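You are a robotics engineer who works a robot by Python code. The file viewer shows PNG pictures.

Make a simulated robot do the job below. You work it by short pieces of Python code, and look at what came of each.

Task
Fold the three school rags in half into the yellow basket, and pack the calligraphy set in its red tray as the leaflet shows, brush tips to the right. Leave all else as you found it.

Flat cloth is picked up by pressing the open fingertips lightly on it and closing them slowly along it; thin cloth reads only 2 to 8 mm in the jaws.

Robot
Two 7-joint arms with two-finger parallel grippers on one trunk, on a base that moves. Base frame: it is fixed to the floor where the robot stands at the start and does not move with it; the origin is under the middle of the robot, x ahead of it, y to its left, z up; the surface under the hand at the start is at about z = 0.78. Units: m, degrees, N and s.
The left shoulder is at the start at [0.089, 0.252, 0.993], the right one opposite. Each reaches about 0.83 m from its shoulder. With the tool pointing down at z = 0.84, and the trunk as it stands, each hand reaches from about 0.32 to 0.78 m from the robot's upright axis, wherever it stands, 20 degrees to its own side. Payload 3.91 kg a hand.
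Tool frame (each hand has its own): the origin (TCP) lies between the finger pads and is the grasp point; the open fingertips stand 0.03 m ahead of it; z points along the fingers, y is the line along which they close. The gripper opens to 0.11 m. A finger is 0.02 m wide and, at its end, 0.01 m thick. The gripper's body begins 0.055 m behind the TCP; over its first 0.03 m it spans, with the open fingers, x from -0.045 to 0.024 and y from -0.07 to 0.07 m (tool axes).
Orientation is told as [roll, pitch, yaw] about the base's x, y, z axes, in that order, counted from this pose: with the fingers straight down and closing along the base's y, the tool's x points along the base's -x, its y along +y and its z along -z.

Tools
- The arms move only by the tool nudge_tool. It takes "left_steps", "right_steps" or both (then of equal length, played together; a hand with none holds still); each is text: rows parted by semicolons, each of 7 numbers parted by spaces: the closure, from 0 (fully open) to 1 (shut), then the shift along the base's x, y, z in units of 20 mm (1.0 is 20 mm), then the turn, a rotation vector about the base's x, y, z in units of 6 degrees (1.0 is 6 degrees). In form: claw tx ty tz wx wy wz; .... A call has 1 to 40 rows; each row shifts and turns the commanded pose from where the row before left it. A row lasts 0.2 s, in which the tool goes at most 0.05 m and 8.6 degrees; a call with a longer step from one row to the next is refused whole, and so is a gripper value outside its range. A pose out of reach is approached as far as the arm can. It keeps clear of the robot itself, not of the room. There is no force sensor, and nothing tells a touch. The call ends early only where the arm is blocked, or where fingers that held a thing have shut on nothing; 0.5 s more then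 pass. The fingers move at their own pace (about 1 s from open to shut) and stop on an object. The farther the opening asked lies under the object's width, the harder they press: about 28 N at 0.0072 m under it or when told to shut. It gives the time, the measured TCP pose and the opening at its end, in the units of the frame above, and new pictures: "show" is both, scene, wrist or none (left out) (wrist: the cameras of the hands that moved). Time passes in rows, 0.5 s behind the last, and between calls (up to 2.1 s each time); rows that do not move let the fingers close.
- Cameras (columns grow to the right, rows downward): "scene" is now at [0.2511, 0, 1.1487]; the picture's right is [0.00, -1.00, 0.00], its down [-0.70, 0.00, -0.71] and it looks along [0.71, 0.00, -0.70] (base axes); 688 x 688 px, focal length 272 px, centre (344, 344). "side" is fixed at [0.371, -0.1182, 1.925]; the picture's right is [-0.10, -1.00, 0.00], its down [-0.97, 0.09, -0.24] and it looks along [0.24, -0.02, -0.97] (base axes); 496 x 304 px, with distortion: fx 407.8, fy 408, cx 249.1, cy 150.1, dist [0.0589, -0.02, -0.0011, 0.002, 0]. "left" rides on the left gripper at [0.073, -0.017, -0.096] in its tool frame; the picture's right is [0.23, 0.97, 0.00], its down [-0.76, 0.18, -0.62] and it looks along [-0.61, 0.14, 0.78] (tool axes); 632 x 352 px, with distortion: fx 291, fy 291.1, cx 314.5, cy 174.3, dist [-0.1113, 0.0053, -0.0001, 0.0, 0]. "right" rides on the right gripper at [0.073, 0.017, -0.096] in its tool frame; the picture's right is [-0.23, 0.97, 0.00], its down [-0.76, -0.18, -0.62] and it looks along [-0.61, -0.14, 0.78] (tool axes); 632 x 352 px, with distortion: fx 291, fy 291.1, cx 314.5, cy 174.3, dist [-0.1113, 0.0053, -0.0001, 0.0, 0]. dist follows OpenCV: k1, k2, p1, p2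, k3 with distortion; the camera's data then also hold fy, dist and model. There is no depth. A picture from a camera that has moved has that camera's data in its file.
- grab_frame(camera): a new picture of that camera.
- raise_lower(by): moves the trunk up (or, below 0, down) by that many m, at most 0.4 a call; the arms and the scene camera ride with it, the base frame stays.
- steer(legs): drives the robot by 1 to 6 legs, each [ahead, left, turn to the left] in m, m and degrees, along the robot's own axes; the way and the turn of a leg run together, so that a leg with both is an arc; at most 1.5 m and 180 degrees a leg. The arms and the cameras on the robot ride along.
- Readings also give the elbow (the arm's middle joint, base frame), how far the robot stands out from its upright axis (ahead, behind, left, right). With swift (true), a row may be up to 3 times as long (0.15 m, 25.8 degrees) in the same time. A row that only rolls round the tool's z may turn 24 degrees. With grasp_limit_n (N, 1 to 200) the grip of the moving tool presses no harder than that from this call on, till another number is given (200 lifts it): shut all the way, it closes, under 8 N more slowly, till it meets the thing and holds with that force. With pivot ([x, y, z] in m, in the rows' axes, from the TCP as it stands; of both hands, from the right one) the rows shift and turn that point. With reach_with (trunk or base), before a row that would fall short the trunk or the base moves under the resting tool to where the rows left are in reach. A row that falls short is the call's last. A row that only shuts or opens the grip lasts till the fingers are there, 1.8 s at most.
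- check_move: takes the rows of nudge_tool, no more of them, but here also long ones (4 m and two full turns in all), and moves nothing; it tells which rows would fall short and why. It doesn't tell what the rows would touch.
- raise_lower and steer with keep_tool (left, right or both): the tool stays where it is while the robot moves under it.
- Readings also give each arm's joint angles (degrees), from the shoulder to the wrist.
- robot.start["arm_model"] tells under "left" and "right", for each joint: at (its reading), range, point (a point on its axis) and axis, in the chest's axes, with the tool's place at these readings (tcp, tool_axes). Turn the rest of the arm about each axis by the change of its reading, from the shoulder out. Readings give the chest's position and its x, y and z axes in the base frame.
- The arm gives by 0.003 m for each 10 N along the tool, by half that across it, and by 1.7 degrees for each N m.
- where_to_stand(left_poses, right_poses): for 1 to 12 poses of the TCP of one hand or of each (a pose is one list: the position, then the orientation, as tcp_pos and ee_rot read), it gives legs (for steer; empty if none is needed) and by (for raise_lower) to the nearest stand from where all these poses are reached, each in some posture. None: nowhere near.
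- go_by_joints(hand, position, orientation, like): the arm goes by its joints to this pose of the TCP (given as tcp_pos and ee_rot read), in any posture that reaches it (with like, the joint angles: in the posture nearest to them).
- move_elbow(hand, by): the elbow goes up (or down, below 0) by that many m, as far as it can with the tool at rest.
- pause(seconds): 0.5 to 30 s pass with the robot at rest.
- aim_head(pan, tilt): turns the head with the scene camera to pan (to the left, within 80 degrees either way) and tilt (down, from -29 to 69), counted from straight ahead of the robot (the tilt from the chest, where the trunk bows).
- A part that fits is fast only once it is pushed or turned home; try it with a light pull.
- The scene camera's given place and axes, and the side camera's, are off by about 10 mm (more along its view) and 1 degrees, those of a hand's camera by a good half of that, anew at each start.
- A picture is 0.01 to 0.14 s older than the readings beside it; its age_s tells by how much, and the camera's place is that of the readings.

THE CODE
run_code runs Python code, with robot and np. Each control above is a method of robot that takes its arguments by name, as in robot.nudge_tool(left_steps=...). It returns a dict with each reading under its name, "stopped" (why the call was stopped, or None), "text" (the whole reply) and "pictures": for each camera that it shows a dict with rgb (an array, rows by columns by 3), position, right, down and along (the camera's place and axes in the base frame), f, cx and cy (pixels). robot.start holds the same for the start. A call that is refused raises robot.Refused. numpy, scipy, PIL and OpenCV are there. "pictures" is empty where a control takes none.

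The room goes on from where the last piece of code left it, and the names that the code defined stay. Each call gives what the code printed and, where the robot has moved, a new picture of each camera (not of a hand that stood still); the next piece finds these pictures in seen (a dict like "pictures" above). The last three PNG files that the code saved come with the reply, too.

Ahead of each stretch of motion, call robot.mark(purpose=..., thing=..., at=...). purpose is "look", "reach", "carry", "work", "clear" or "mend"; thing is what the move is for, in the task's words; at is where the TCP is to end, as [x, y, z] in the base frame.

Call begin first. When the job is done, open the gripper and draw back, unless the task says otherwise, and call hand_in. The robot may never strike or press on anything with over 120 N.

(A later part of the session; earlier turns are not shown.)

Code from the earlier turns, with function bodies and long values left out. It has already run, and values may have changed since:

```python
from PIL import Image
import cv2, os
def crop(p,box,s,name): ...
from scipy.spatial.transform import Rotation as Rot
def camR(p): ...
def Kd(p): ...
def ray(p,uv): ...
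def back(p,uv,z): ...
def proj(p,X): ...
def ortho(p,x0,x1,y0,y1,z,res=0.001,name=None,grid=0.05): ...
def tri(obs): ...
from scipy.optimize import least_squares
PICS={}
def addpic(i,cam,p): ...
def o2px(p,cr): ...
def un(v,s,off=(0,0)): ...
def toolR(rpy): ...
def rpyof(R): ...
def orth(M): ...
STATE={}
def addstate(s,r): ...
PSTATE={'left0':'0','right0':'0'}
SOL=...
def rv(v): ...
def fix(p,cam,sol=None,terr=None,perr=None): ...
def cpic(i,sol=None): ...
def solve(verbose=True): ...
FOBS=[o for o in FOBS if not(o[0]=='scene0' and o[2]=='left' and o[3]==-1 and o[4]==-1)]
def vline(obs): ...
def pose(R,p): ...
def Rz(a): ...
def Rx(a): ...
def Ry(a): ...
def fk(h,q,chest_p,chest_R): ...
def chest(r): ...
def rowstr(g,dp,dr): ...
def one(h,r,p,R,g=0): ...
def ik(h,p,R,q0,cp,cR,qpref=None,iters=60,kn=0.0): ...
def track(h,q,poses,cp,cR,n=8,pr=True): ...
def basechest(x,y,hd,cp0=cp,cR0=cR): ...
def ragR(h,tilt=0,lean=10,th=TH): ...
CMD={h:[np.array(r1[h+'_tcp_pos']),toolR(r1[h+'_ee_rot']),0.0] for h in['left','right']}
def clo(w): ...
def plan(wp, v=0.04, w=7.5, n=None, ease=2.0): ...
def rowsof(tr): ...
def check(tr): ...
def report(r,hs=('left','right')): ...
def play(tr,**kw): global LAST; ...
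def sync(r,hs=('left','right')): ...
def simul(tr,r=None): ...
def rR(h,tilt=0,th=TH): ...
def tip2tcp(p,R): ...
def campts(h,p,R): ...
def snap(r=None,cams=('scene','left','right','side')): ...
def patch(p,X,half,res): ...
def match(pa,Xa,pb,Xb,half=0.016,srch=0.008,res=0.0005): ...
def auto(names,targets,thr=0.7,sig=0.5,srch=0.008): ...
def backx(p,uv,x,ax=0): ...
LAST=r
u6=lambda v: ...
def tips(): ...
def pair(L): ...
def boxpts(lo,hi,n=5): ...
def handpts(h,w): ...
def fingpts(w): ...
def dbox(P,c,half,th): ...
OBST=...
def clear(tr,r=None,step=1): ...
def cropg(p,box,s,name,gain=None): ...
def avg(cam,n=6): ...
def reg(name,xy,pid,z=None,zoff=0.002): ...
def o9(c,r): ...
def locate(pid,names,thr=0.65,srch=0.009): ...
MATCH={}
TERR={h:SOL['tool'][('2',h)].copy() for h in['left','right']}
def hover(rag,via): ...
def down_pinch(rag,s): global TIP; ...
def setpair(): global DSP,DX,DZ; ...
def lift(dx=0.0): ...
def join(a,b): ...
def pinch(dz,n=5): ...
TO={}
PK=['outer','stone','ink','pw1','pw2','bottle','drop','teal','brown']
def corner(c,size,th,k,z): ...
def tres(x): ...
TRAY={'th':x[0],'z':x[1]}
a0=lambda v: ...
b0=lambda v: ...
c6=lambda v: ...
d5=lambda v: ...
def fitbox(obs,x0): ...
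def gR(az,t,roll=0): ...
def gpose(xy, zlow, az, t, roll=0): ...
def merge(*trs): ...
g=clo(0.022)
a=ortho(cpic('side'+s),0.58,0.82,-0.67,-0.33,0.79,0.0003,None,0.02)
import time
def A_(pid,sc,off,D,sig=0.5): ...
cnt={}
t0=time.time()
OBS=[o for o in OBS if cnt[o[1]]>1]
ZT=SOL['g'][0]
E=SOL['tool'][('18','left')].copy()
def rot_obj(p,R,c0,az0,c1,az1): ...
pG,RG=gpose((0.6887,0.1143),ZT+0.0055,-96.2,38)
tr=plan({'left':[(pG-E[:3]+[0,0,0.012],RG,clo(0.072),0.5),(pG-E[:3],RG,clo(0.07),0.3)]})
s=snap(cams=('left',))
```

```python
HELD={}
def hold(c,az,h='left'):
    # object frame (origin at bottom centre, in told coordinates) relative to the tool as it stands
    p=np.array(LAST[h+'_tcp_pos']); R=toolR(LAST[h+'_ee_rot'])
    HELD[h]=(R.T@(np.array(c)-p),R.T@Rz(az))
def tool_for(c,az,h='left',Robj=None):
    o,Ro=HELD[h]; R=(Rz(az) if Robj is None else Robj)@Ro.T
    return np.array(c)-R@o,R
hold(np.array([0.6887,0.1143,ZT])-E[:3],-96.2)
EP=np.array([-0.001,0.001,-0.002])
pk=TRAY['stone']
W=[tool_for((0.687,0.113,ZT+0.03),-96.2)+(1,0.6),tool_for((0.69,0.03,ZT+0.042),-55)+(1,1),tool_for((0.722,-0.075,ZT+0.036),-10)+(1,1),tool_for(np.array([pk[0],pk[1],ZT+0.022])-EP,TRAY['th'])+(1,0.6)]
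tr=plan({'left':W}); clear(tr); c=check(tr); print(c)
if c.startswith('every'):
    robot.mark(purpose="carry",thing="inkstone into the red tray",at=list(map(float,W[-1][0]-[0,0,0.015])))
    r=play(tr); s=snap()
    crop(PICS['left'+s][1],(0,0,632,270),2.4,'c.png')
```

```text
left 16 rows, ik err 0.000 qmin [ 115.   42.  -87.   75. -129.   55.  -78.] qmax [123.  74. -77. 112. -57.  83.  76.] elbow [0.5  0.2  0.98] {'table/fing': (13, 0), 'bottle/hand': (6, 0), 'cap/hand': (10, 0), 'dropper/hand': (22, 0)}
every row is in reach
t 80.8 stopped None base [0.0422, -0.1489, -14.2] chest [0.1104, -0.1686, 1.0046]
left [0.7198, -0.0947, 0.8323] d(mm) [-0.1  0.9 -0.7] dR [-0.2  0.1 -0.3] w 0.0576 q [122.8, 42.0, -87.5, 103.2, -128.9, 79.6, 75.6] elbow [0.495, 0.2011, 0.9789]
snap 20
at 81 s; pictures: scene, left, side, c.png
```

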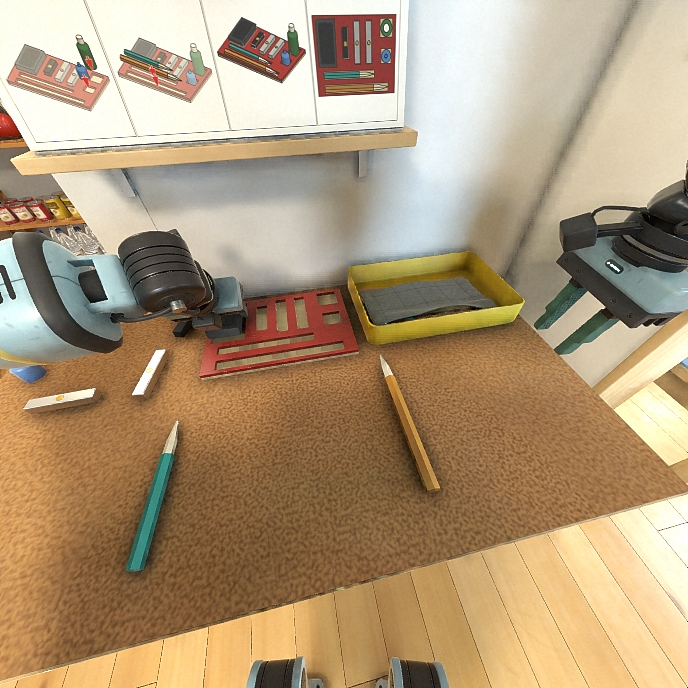

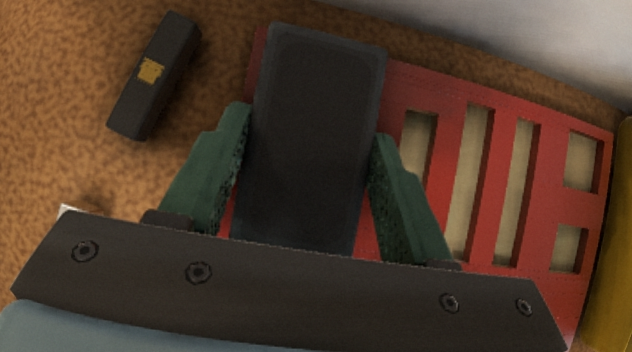

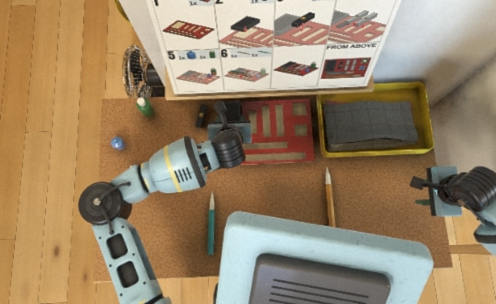

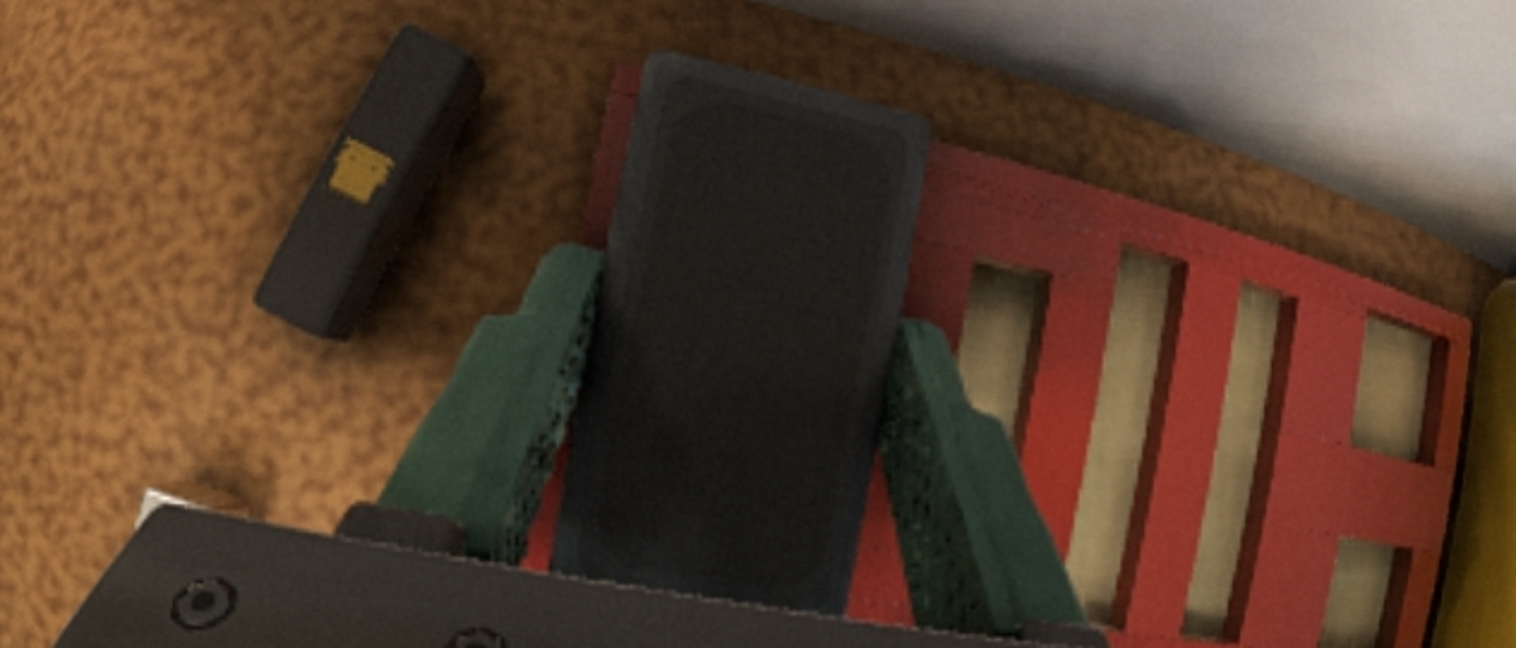

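```python
TO['left20']=(2.4,(0,0),{'ink':{'FL':(974,259),'FR':(1053,273)},'pw1':{'FL':(1121,243),'FR':(1188,262),'NR':(1125,630)},'pw2':{'FL':(1242,280),'FR':(1299,299),'NR':(1238,643),'NL':(1182,635)},
'bottle':{'FL':(1366,313),'FR':(1451,339),'NR':(1433,467),'NL':(1348,446)},'drop':{'FL':(1338,535),'FR':(1412,548)},'outer':{'FR':(1471,320),'FL':(614,65)}})
SOL['tool'][('20','left')]=np.r_[EP,0,0,0]
def fittray():
    pids=list(TO); base={}
    for pid in pids:
        cam=PICS[pid][0]; base[pid]=SOL['tool'][(PSTATE[pid],cam)].copy() if cam!='scene' else SOL['pic'].get(pid,np.zeros(6)).copy()
    def tres(x,rep=False):
        out=[]
        for j,pid in enumerate(pids):
            sc,off,D=TO[pid]; cam,p=PICS[pid]; e=x[38+6*j:44+6*j]
            if cam=='scene': q=fix(p,cam,perr=e); out.append(e/np.array([.001]*3+[.002]*3))
            else: q=fix(p,cam,terr=e); out.append((e-np.r_[base[pid][:3],0,0,0])/np.array([.003]*3+[.004]*3))
            ee=[]
            for n,C in D.items():
                i=PK.index(n); a=x[2+4*i:6+4*i]
                for k,v in C.items(): ee.append(proj(q,corner(a[:2],a[2:],x[0],k,x[1]))-un(v,sc,off))
            out.append(np.concatenate(ee)/(0.4 if cam=='scene' else 0.5))
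            if rep: print(pid,'rms %.2f'%np.sqrt((np.array(ee)**2).mean()),np.round(e[:3]*1000,1),np.round(np.degrees(e[3:]),2))
        out.append([(x[1]-ZT-0.012)/0.0007])
        return np.concatenate(out)
    x0=np.r_[TRAY['th'],TRAY['z'],np.concatenate([TRAY[k] for k in PK]),np.concatenate([base[p] for p in pids])]
    rs=least_squares(tres,x0,x_scale=np.r_[1,np.full(len(x0)-1,.01)]); x=rs.x; tres(x,True)
    TRAY['th'],TRAY['z']=x[:2]; print(x[:2])
    for i,k in enumerate(PK): TRAY[k]=x[2+4*i:6+4*i].copy(); print(k,TRAY[k])
    for j,pid in enumerate(pids):
        cam=PICS[pid][0]
        if cam=='scene': SOL['pic'][pid]=x[38+6*j:44+6*j]
        else: SOL['tool'][(PSTATE[pid],cam)]=x[38+6*j:44+6*j]
fittray()
def rect(c,size,th,z): return np.array([corner(c,size,th,k,z) for k in['FL','FR','NR','NL']])
def view(p,c,half,z,rects=(),res=0.00015,name='a.png',gain=1.4):
    x0,x1,y0,y1=c[0]-half[0],c[0]+half[0],c[1]-half[1],c[1]+half[1]
    im=ortho(p,x0,x1,y0,y1,z,res,None,None); im=np.clip(255*(im/255.*gain)**0.8,0,255).astype(np.uint8).copy()
    for P,col in rects:
        pts=np.c_[(y1-P[:,1])/res,(x1-P[:,0])/res]
        for a,b in zip(pts,np.roll(pts,-1,0)):
            n=max(2,int(np.linalg.norm(b-a)/12))
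            for t in np.linspace(0,1,n): cv2.circle(im,tuple(np.round(a+t*(b-a)).astype(int).tolist()),1,col,-1)
    if name: Image.fromarray(im).save(name)
    return (lambda cr: np.array([x1-cr[1]*res,y1-cr[0]*res,z])),im
def trayrects(): return [(rect(TRAY[k][:2],TRAY[k][2:],TRAY['th'],0),(0,255,255)) for k in PK]
def heldpose(pid,h='left'):
    t,R,g=STATE[(PSTATE[pid],h)]; e=SOL['tool'][(PSTATE[pid],h)]; R=rv(e[3:])@R; o,Ro=HELD[h]
    M=R@Ro; return t+e[:3]+R@o, np.degrees(np.arctan2(M[1,0],M[0,0])), M
p=cpic('left20'); c,az,M=heldpose('left20'); print('held',c,az,Rot.from_matrix(M).as_euler('xyz',degrees=True))
f,_=view(p,(0.735,-0.17),(0.075,0.16),TRAY['z'],trayrects(),0.00022,'a.png')
f,_=view(p,c,(0.065,0.05),c[2]+0.0185,[(rect(c[:2],(0.103,0.0568),az,0),(255,255,0)),(rect(TRAY['stone'][:2],TRAY['stone'][2:],TRAY['th'],0),(0,255,255))],0.00013,'b.png',2.0)
```

```text
scene5 rms 0.25 [-0.1  0.  -0.1] [0.11 0.06 0.03]
scene16 rms 0.25 [ 0.1 -0.2  0. ] [0.03 0.03 0.03]
left6 rms 0.27 [-2.5  1.8 -5.3] [ 0.03 -0.02 -0.14]
right5 rms 0.41 [-0.   0.7  1.8] [ 0.19 -0.05 -0.04]
left20 rms 0.52 [-0.   1.4 -4.4] [ 0.38  0.37 -0.1 ]
[-2.427   0.7878]
outer [ 0.6941 -0.1893  0.1859  0.2696]
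stone [ 0.7305 -0.0952  0.1071  0.0606]
ink [ 0.7279 -0.1567  0.0718  0.0206]
pw1 [ 0.7264 -0.1957  0.097   0.0206]
pw2 [ 0.7246 -0.2348  0.0966  0.0204]
bottle [ 0.7533 -0.2949  0.0402  0.0407]
drop [ 0.6902 -0.2921  0.0343  0.035 ]
teal [ 0.6534 -0.1627  0.0182  0.1736]
brown [ 0.6184 -0.1859  0.0202  0.2233]
held [ 0.7325 -0.0936  0.7944] -2.8825493223857475 [ 0.1231  0.4905 -2.8825]
at 81 s; pictures: a.png, b.png
```

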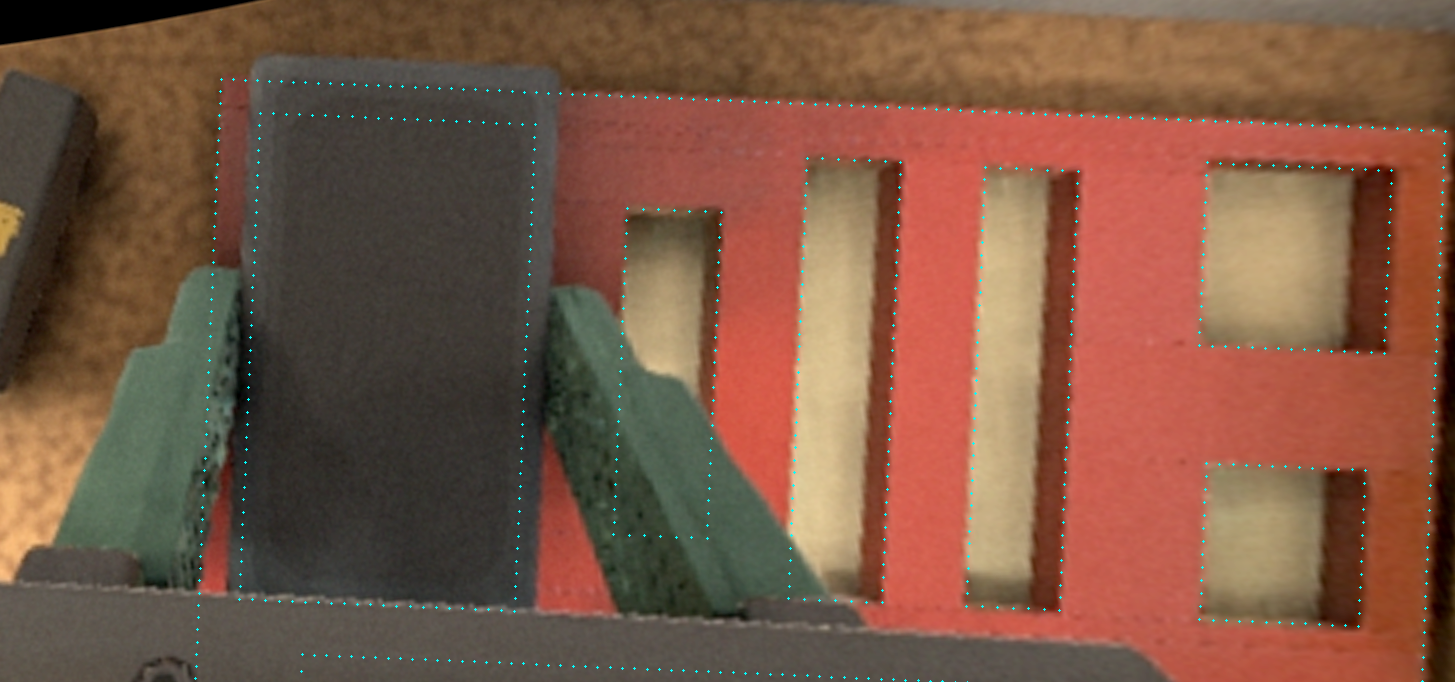

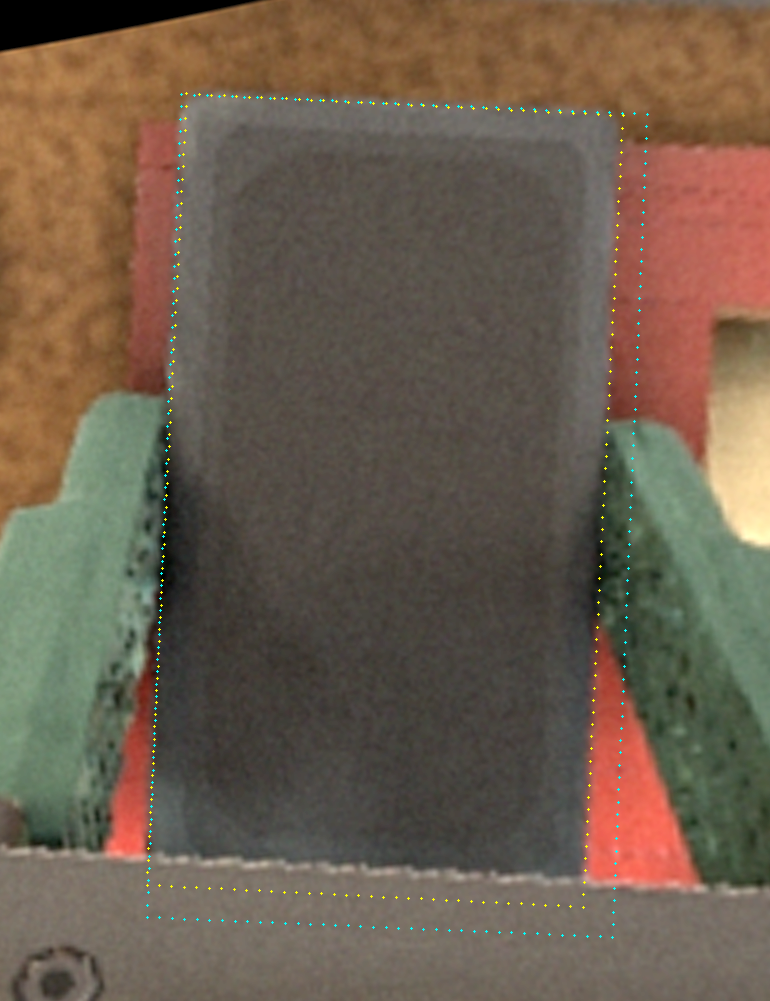

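```python
def shift(d,daz=0,c=None,h='left'):
    p,R,g=CMD[h]; c=p if c is None else np.array(c)
    return c+Rz(daz)@(p-c)+np.array(d),Rz(daz)@R
p1,R1=shift((-0.002,-0.002,-0.003),0.3); p2,R2=shift((-0.002,-0.002,-0.0106),0.3)
robot.mark(purpose="carry",thing="inkstone into the red tray",at=list(map(float,p2)))
r=play({'left':[(p1,R1,1),(p1+[0,0,-0.002],R1,1),(p2+[0,0,0.0025],R2,1),(p2,R2,1)]})
s=snap(); SOL['tool'][(s,'left')]=SOL['tool'][('20','left')].copy()
p=cpic('left'+s); c,az,M=heldpose('left'+s); print('held',c,az)
f,_=view(p,(0.735,-0.17),(0.075,0.16),TRAY['z'],trayrects(),0.00022,'a.png')
```

```text
t 81.8 stopped None base [0.0423, -0.1489, -14.2] chest [0.1101, -0.1686, 1.0047]
left [0.7181, -0.0968, 0.8244] d(mm) [0.2 0.8 2. ] dR [-0.2  0.  -0.1] w 0.0576 q [121.9, 41.6, -87.7, 103.2, -130.1, 79.6, 76.8] elbow [0.496, 0.1991, 0.9741]
snap 21
held [ 0.7308 -0.0956  0.7865] -2.3831744008409492
at 82 s; pictures: scene, left, side, a.png
```

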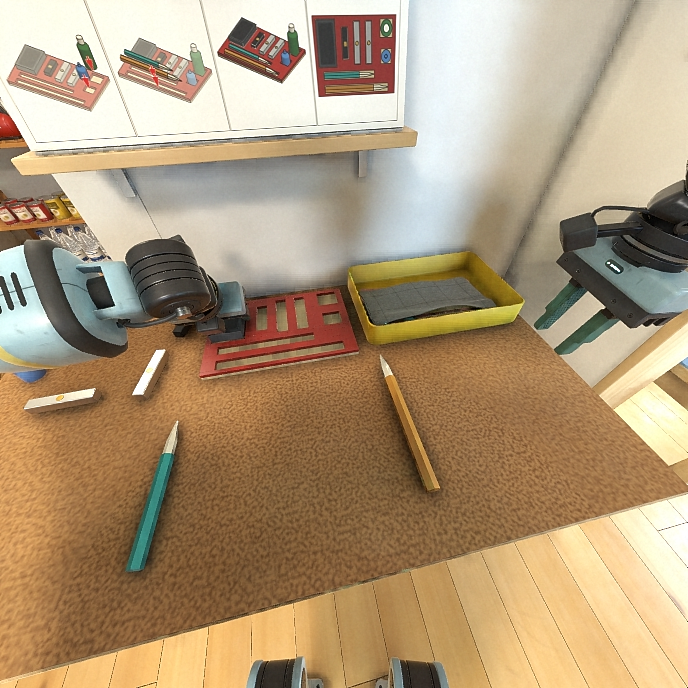

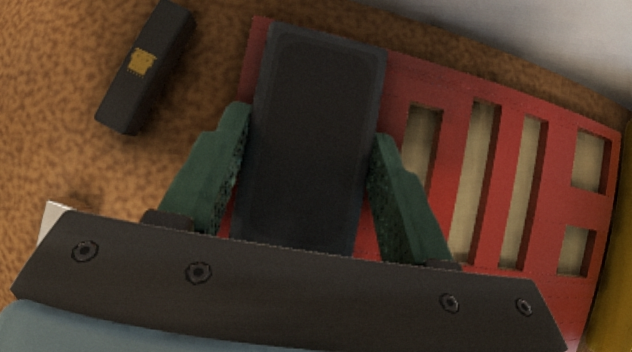

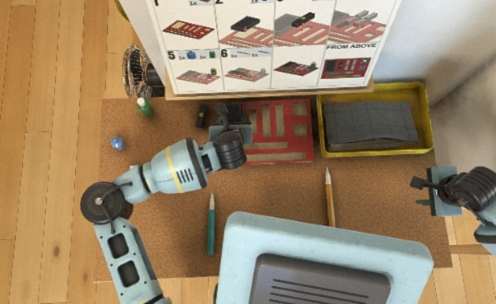

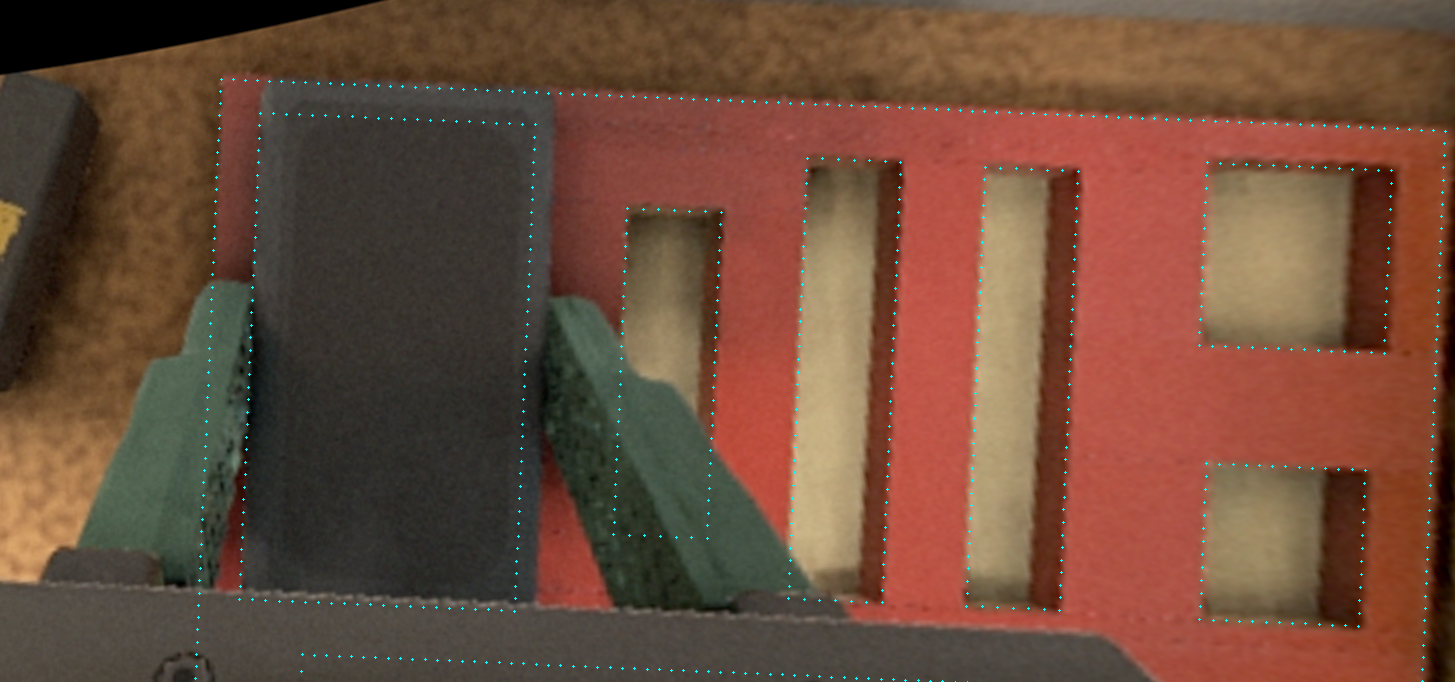

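```python
q=avg('scene',8); qs=fix(q,'scene',perr=SOL['pic']['scene16'])
box=(190,300,270,370); sc=16
cropg(q,box,sc,'a.png')
im=np.array(Image.open('a.png')).copy()
def drawp(im,p,X,box,sc,col):
    for u in np.atleast_2d(proj(p,X)): cv2.circle(im,tuple(np.round((u-box[:2]+0.5)*sc-0.5).astype(int).tolist()),4,col,-1)
drawp(im,qs,rect(TRAY['stone'][:2],TRAY['stone'][2:],TRAY['th'],TRAY['z']),np.array(box),sc,(0,255,255))
drawp(im,qs,rect(TRAY['teal'][:2],TRAY['teal'][2:],TRAY['th'],TRAY['z']),np.array(box),sc,(0,255,255))
drawp(im,qs,rect(c[:2],(0.103,0.0568),az,c[2]),np.array(box),sc,(255,255,0))
drawp(im,qs,rect(c[:2],(0.103,0.0568),az,c[2]+0.0185),np.array(box),sc,(255,255,0))
Image.fromarray(im).save('a.png')
cropg(PICS['scene20'][1],box,sc,'b.png')
```

```text
at 82 s; pictures: a.png, b.png
```

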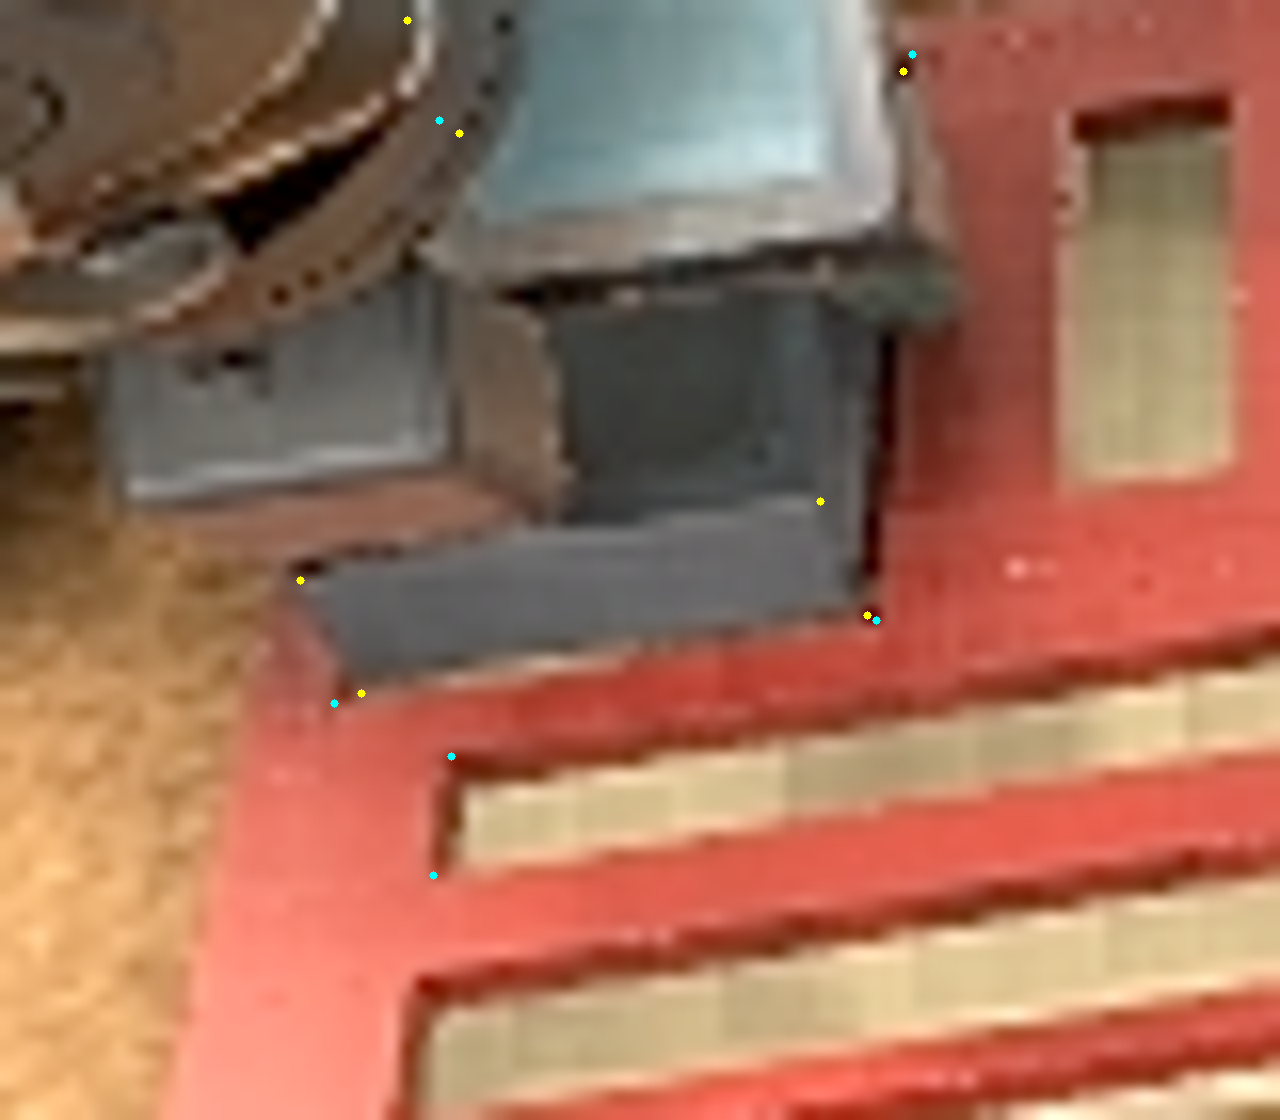

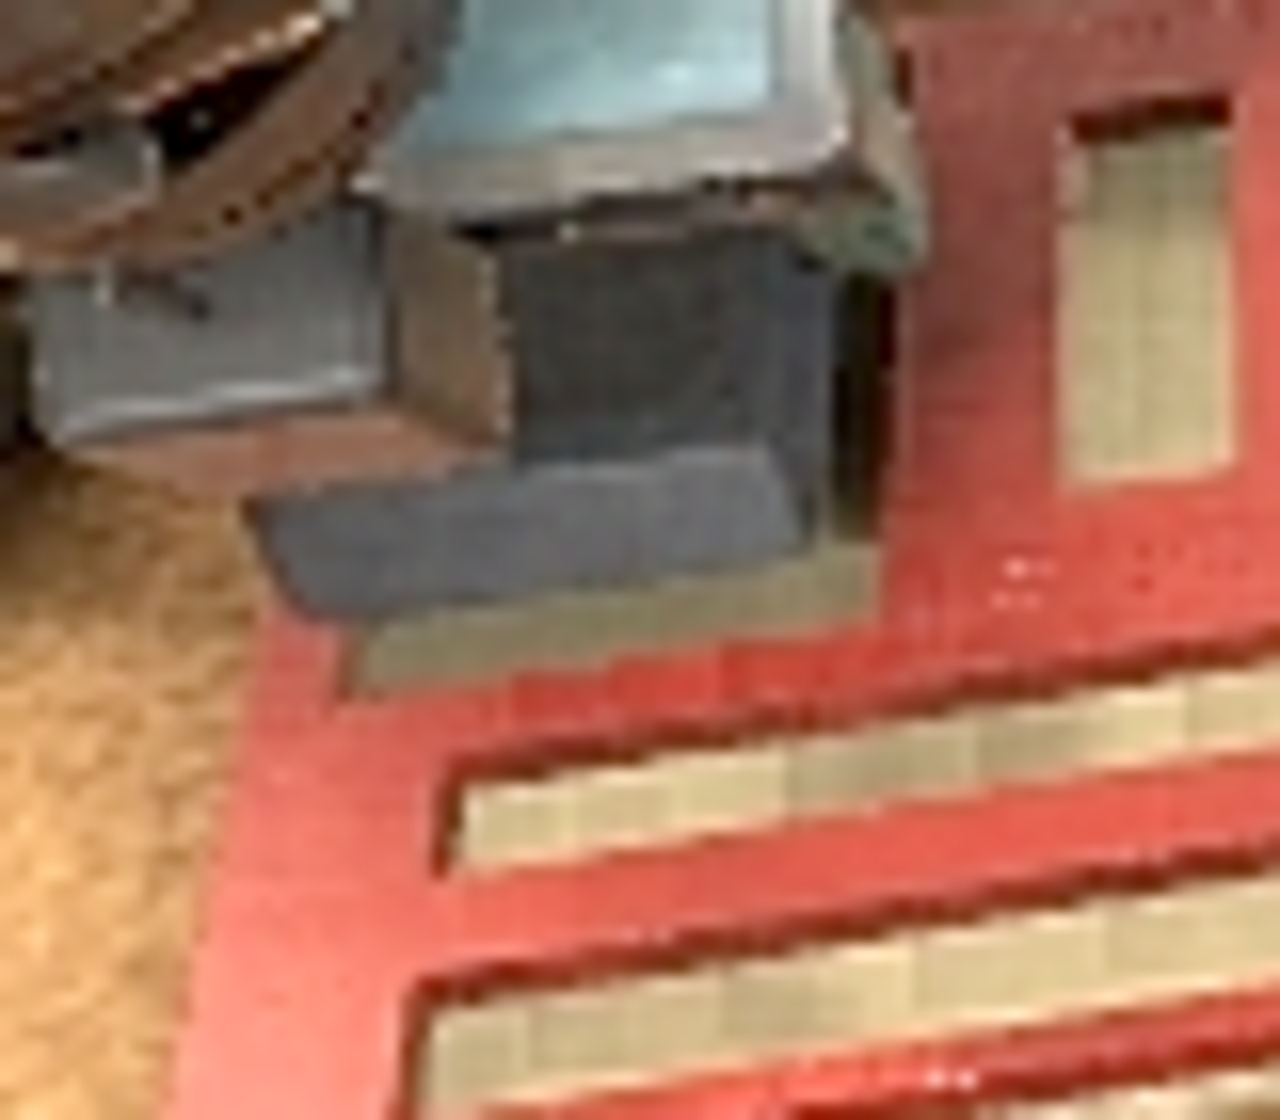

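```python
p,R,g=CMD['left']; p=p+[0,0,0.0025]
robot.mark(purpose="clear",thing="inkstone",at=list(map(float,p+[-0.005,0,0.03])))
r=play({'left':[(p,R,1),(p,R,clo(0.07)),(p+[-0.002,0,0.012],R,clo(0.07)),(p+[-0.005,0.003,0.03],R,clo(0.07))]})
s=snap(); SOL['tool'][(s,'left')]=SOL['tool'][('20','left')].copy()
p=cpic('left'+s)
f,_=view(p,(0.735,-0.1),(0.075,0.14),ZT+0.006+0.0185,trayrects(),0.0002,'a.png')
cropg(PICS['scene'+s][1],box,sc,'b.png')
```

```text
t 83.2 stopped None base [0.0422, -0.1489, -14.2] chest [0.1101, -0.1687, 1.0047]
left [0.712, -0.0936, 0.8548] d(mm) [-0.9  1.  -0.1] dR [-0.3 -0.1 -0.2] w 0.0696 q [124.3, 42.5, -85.7, 105.0, -127.3, 82.6, 75.6] elbow [0.494, 0.204, 0.9869]
snap 22
at 83 s; pictures: scene, left, side, a.png, b.png
```

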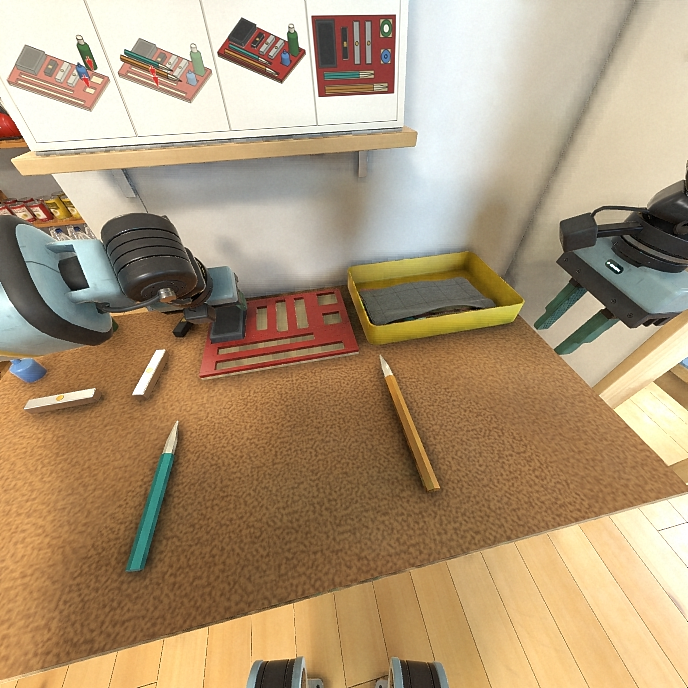

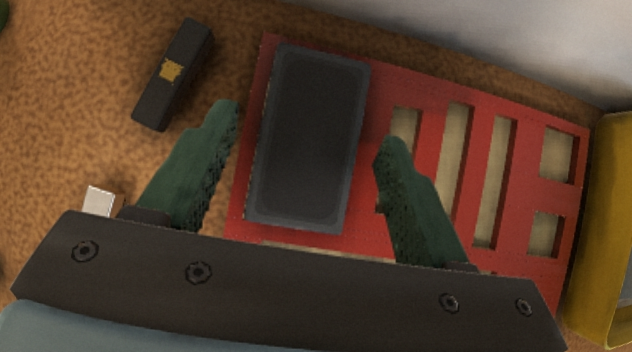

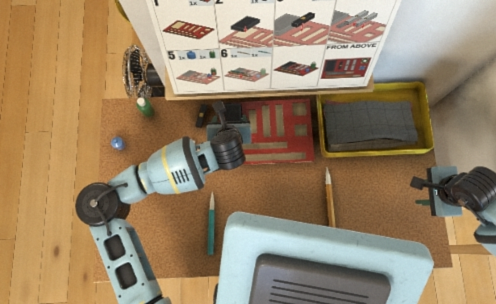

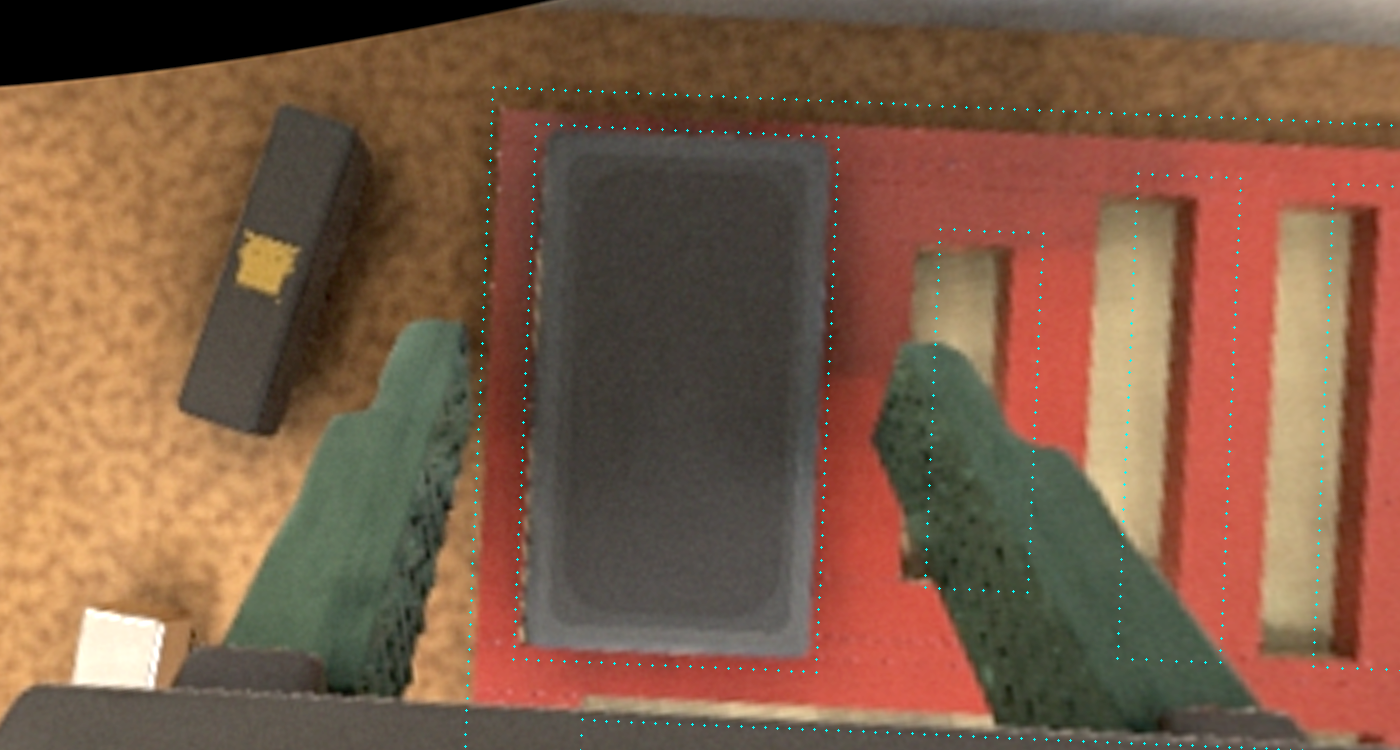

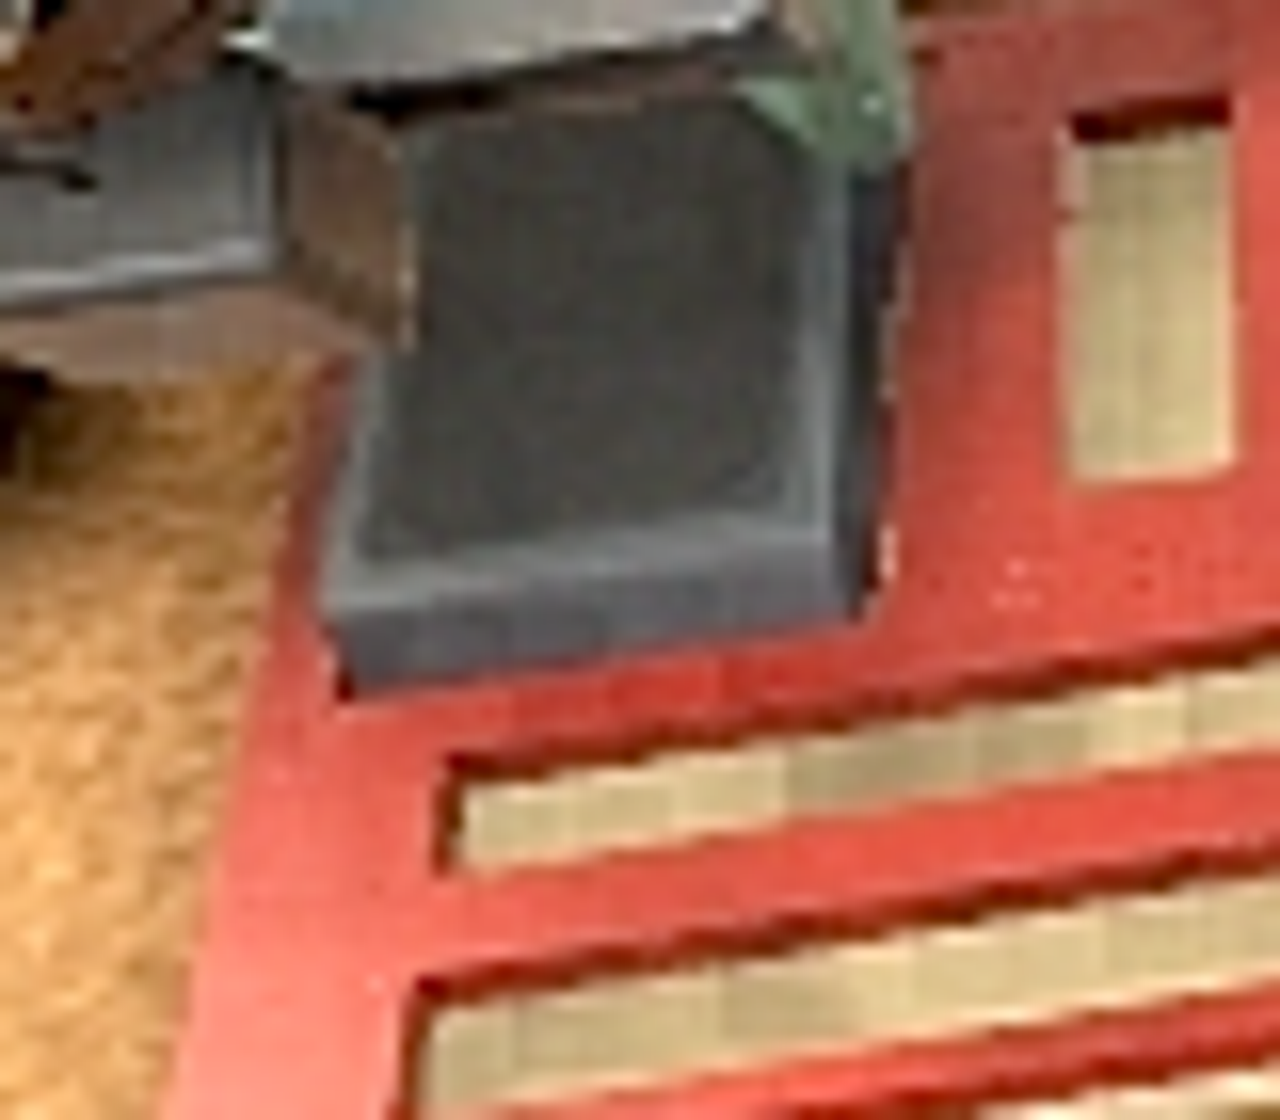

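```python
def rectfit(P):
    P=np.array(P)[:,:2]; FL,FR,NR,NL=P; u=(FL+FR-NL-NR)/2; v=(FL+NL-FR-NR)/2
    L,W=np.linalg.norm(u),np.linalg.norm(v); d=u*L+np.array([v[1],-v[0]])*W
    return P.mean(0),L,W,np.degrees(np.arctan2(d[1],d[0]))
pts=[back(p,proj(p,f(v)),0.7909) for v in[(281,104),(358,131),(257,434),(179,409)]]
print(rectfit(pts))
p20=cpic('left20'); print(rectfit([back(p20,un(v,2.4),0.7909) for v in[(407,23),(471,57),(324,338),(254,300)]]))
cI,LI,WI,azI=rectfit(pts)
E=SOL['tool'][('20','left')].copy()
OBST['stone']=((0.7305,-0.0952,0.791),(0.052,0.029,0.0095),-2.43); OBST['tray']=((0.6941,-0.1893,0.782),(0.093,0.135,0.006),-2.43)
OBST['pwA']=((0.6385,0.029,0.783),(0.047,0.0085,0.008),-10.4)
EK=np.array([-0.0005,0.0008,-0.004])
pG,RG=gpose(cI,ZT+0.0045+0.0036,azI,38); pG=pG-EK
tr=plan({'left':[((0.735,-0.03,0.853),gR(-14,38),clo(0.04),0.8),(pG+[0,0,0.018],RG,clo(0.034),0.6),(pG+[0,0,0.0005],RG,clo(0.032),0.3)]}); clear(tr); c=check(tr); print(c,pG)
if c.startswith('every'):
    robot.mark(purpose="reach",thing="ink stick",at=list(map(float,pG)))
    r=play(tr); s=snap(cams=('left',)); SOL['tool'][(s,'left')]=np.r_[EK,E[3:]]
    f,_=view(cpic('left'+s),cI,(0.06,0.08),0.7909,[(rect(cI,(LI,WI),azI,0),(255,255,0))],0.00015,'a.png')
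```

```text
(array([ 0.7585, -0.0103]), np.float64(0.0676969297909481), np.float64(0.017266588018686902), np.float64(-18.468257754143536))
(array([ 0.7586, -0.0101]), np.float64(0.06744979538960967), np.float64(0.016619519872511677), np.float64(-18.83097329809679))
left 7 rows, ik err 0.000 qmin [ 120.   44.  -86.  102. -127.   61.   47.] qmax [ 124.   57.  -85.  105. -119.   81.   73.] elbow [0.45 0.28 0.97] {'stone/fing': (23, 2), 'tray/fing': (20, 6), 'shelf/wrist': (36, 3), 'table/fing': (11, 6), 'stone/hand': (40, 6)}
every row is in reach [ 0.7472 -0.0071  0.8164]
t 84.8 stopped None base [0.0423, -0.1489, -14.2] chest [0.1105, -0.1688, 1.004]
left [0.7474, -0.0068, 0.8169] d(mm) [0.2 0.3 0. ] dR [-0.3  0.2 -0. ] w 0.0336 q [119.7, 57.1, -85.8, 101.5, -120.0, 61.2, 46.9] elbow [0.4501, 0.2772, 0.9711]
snap 23
at 85 s; pictures: scene, left, side, a.png
```

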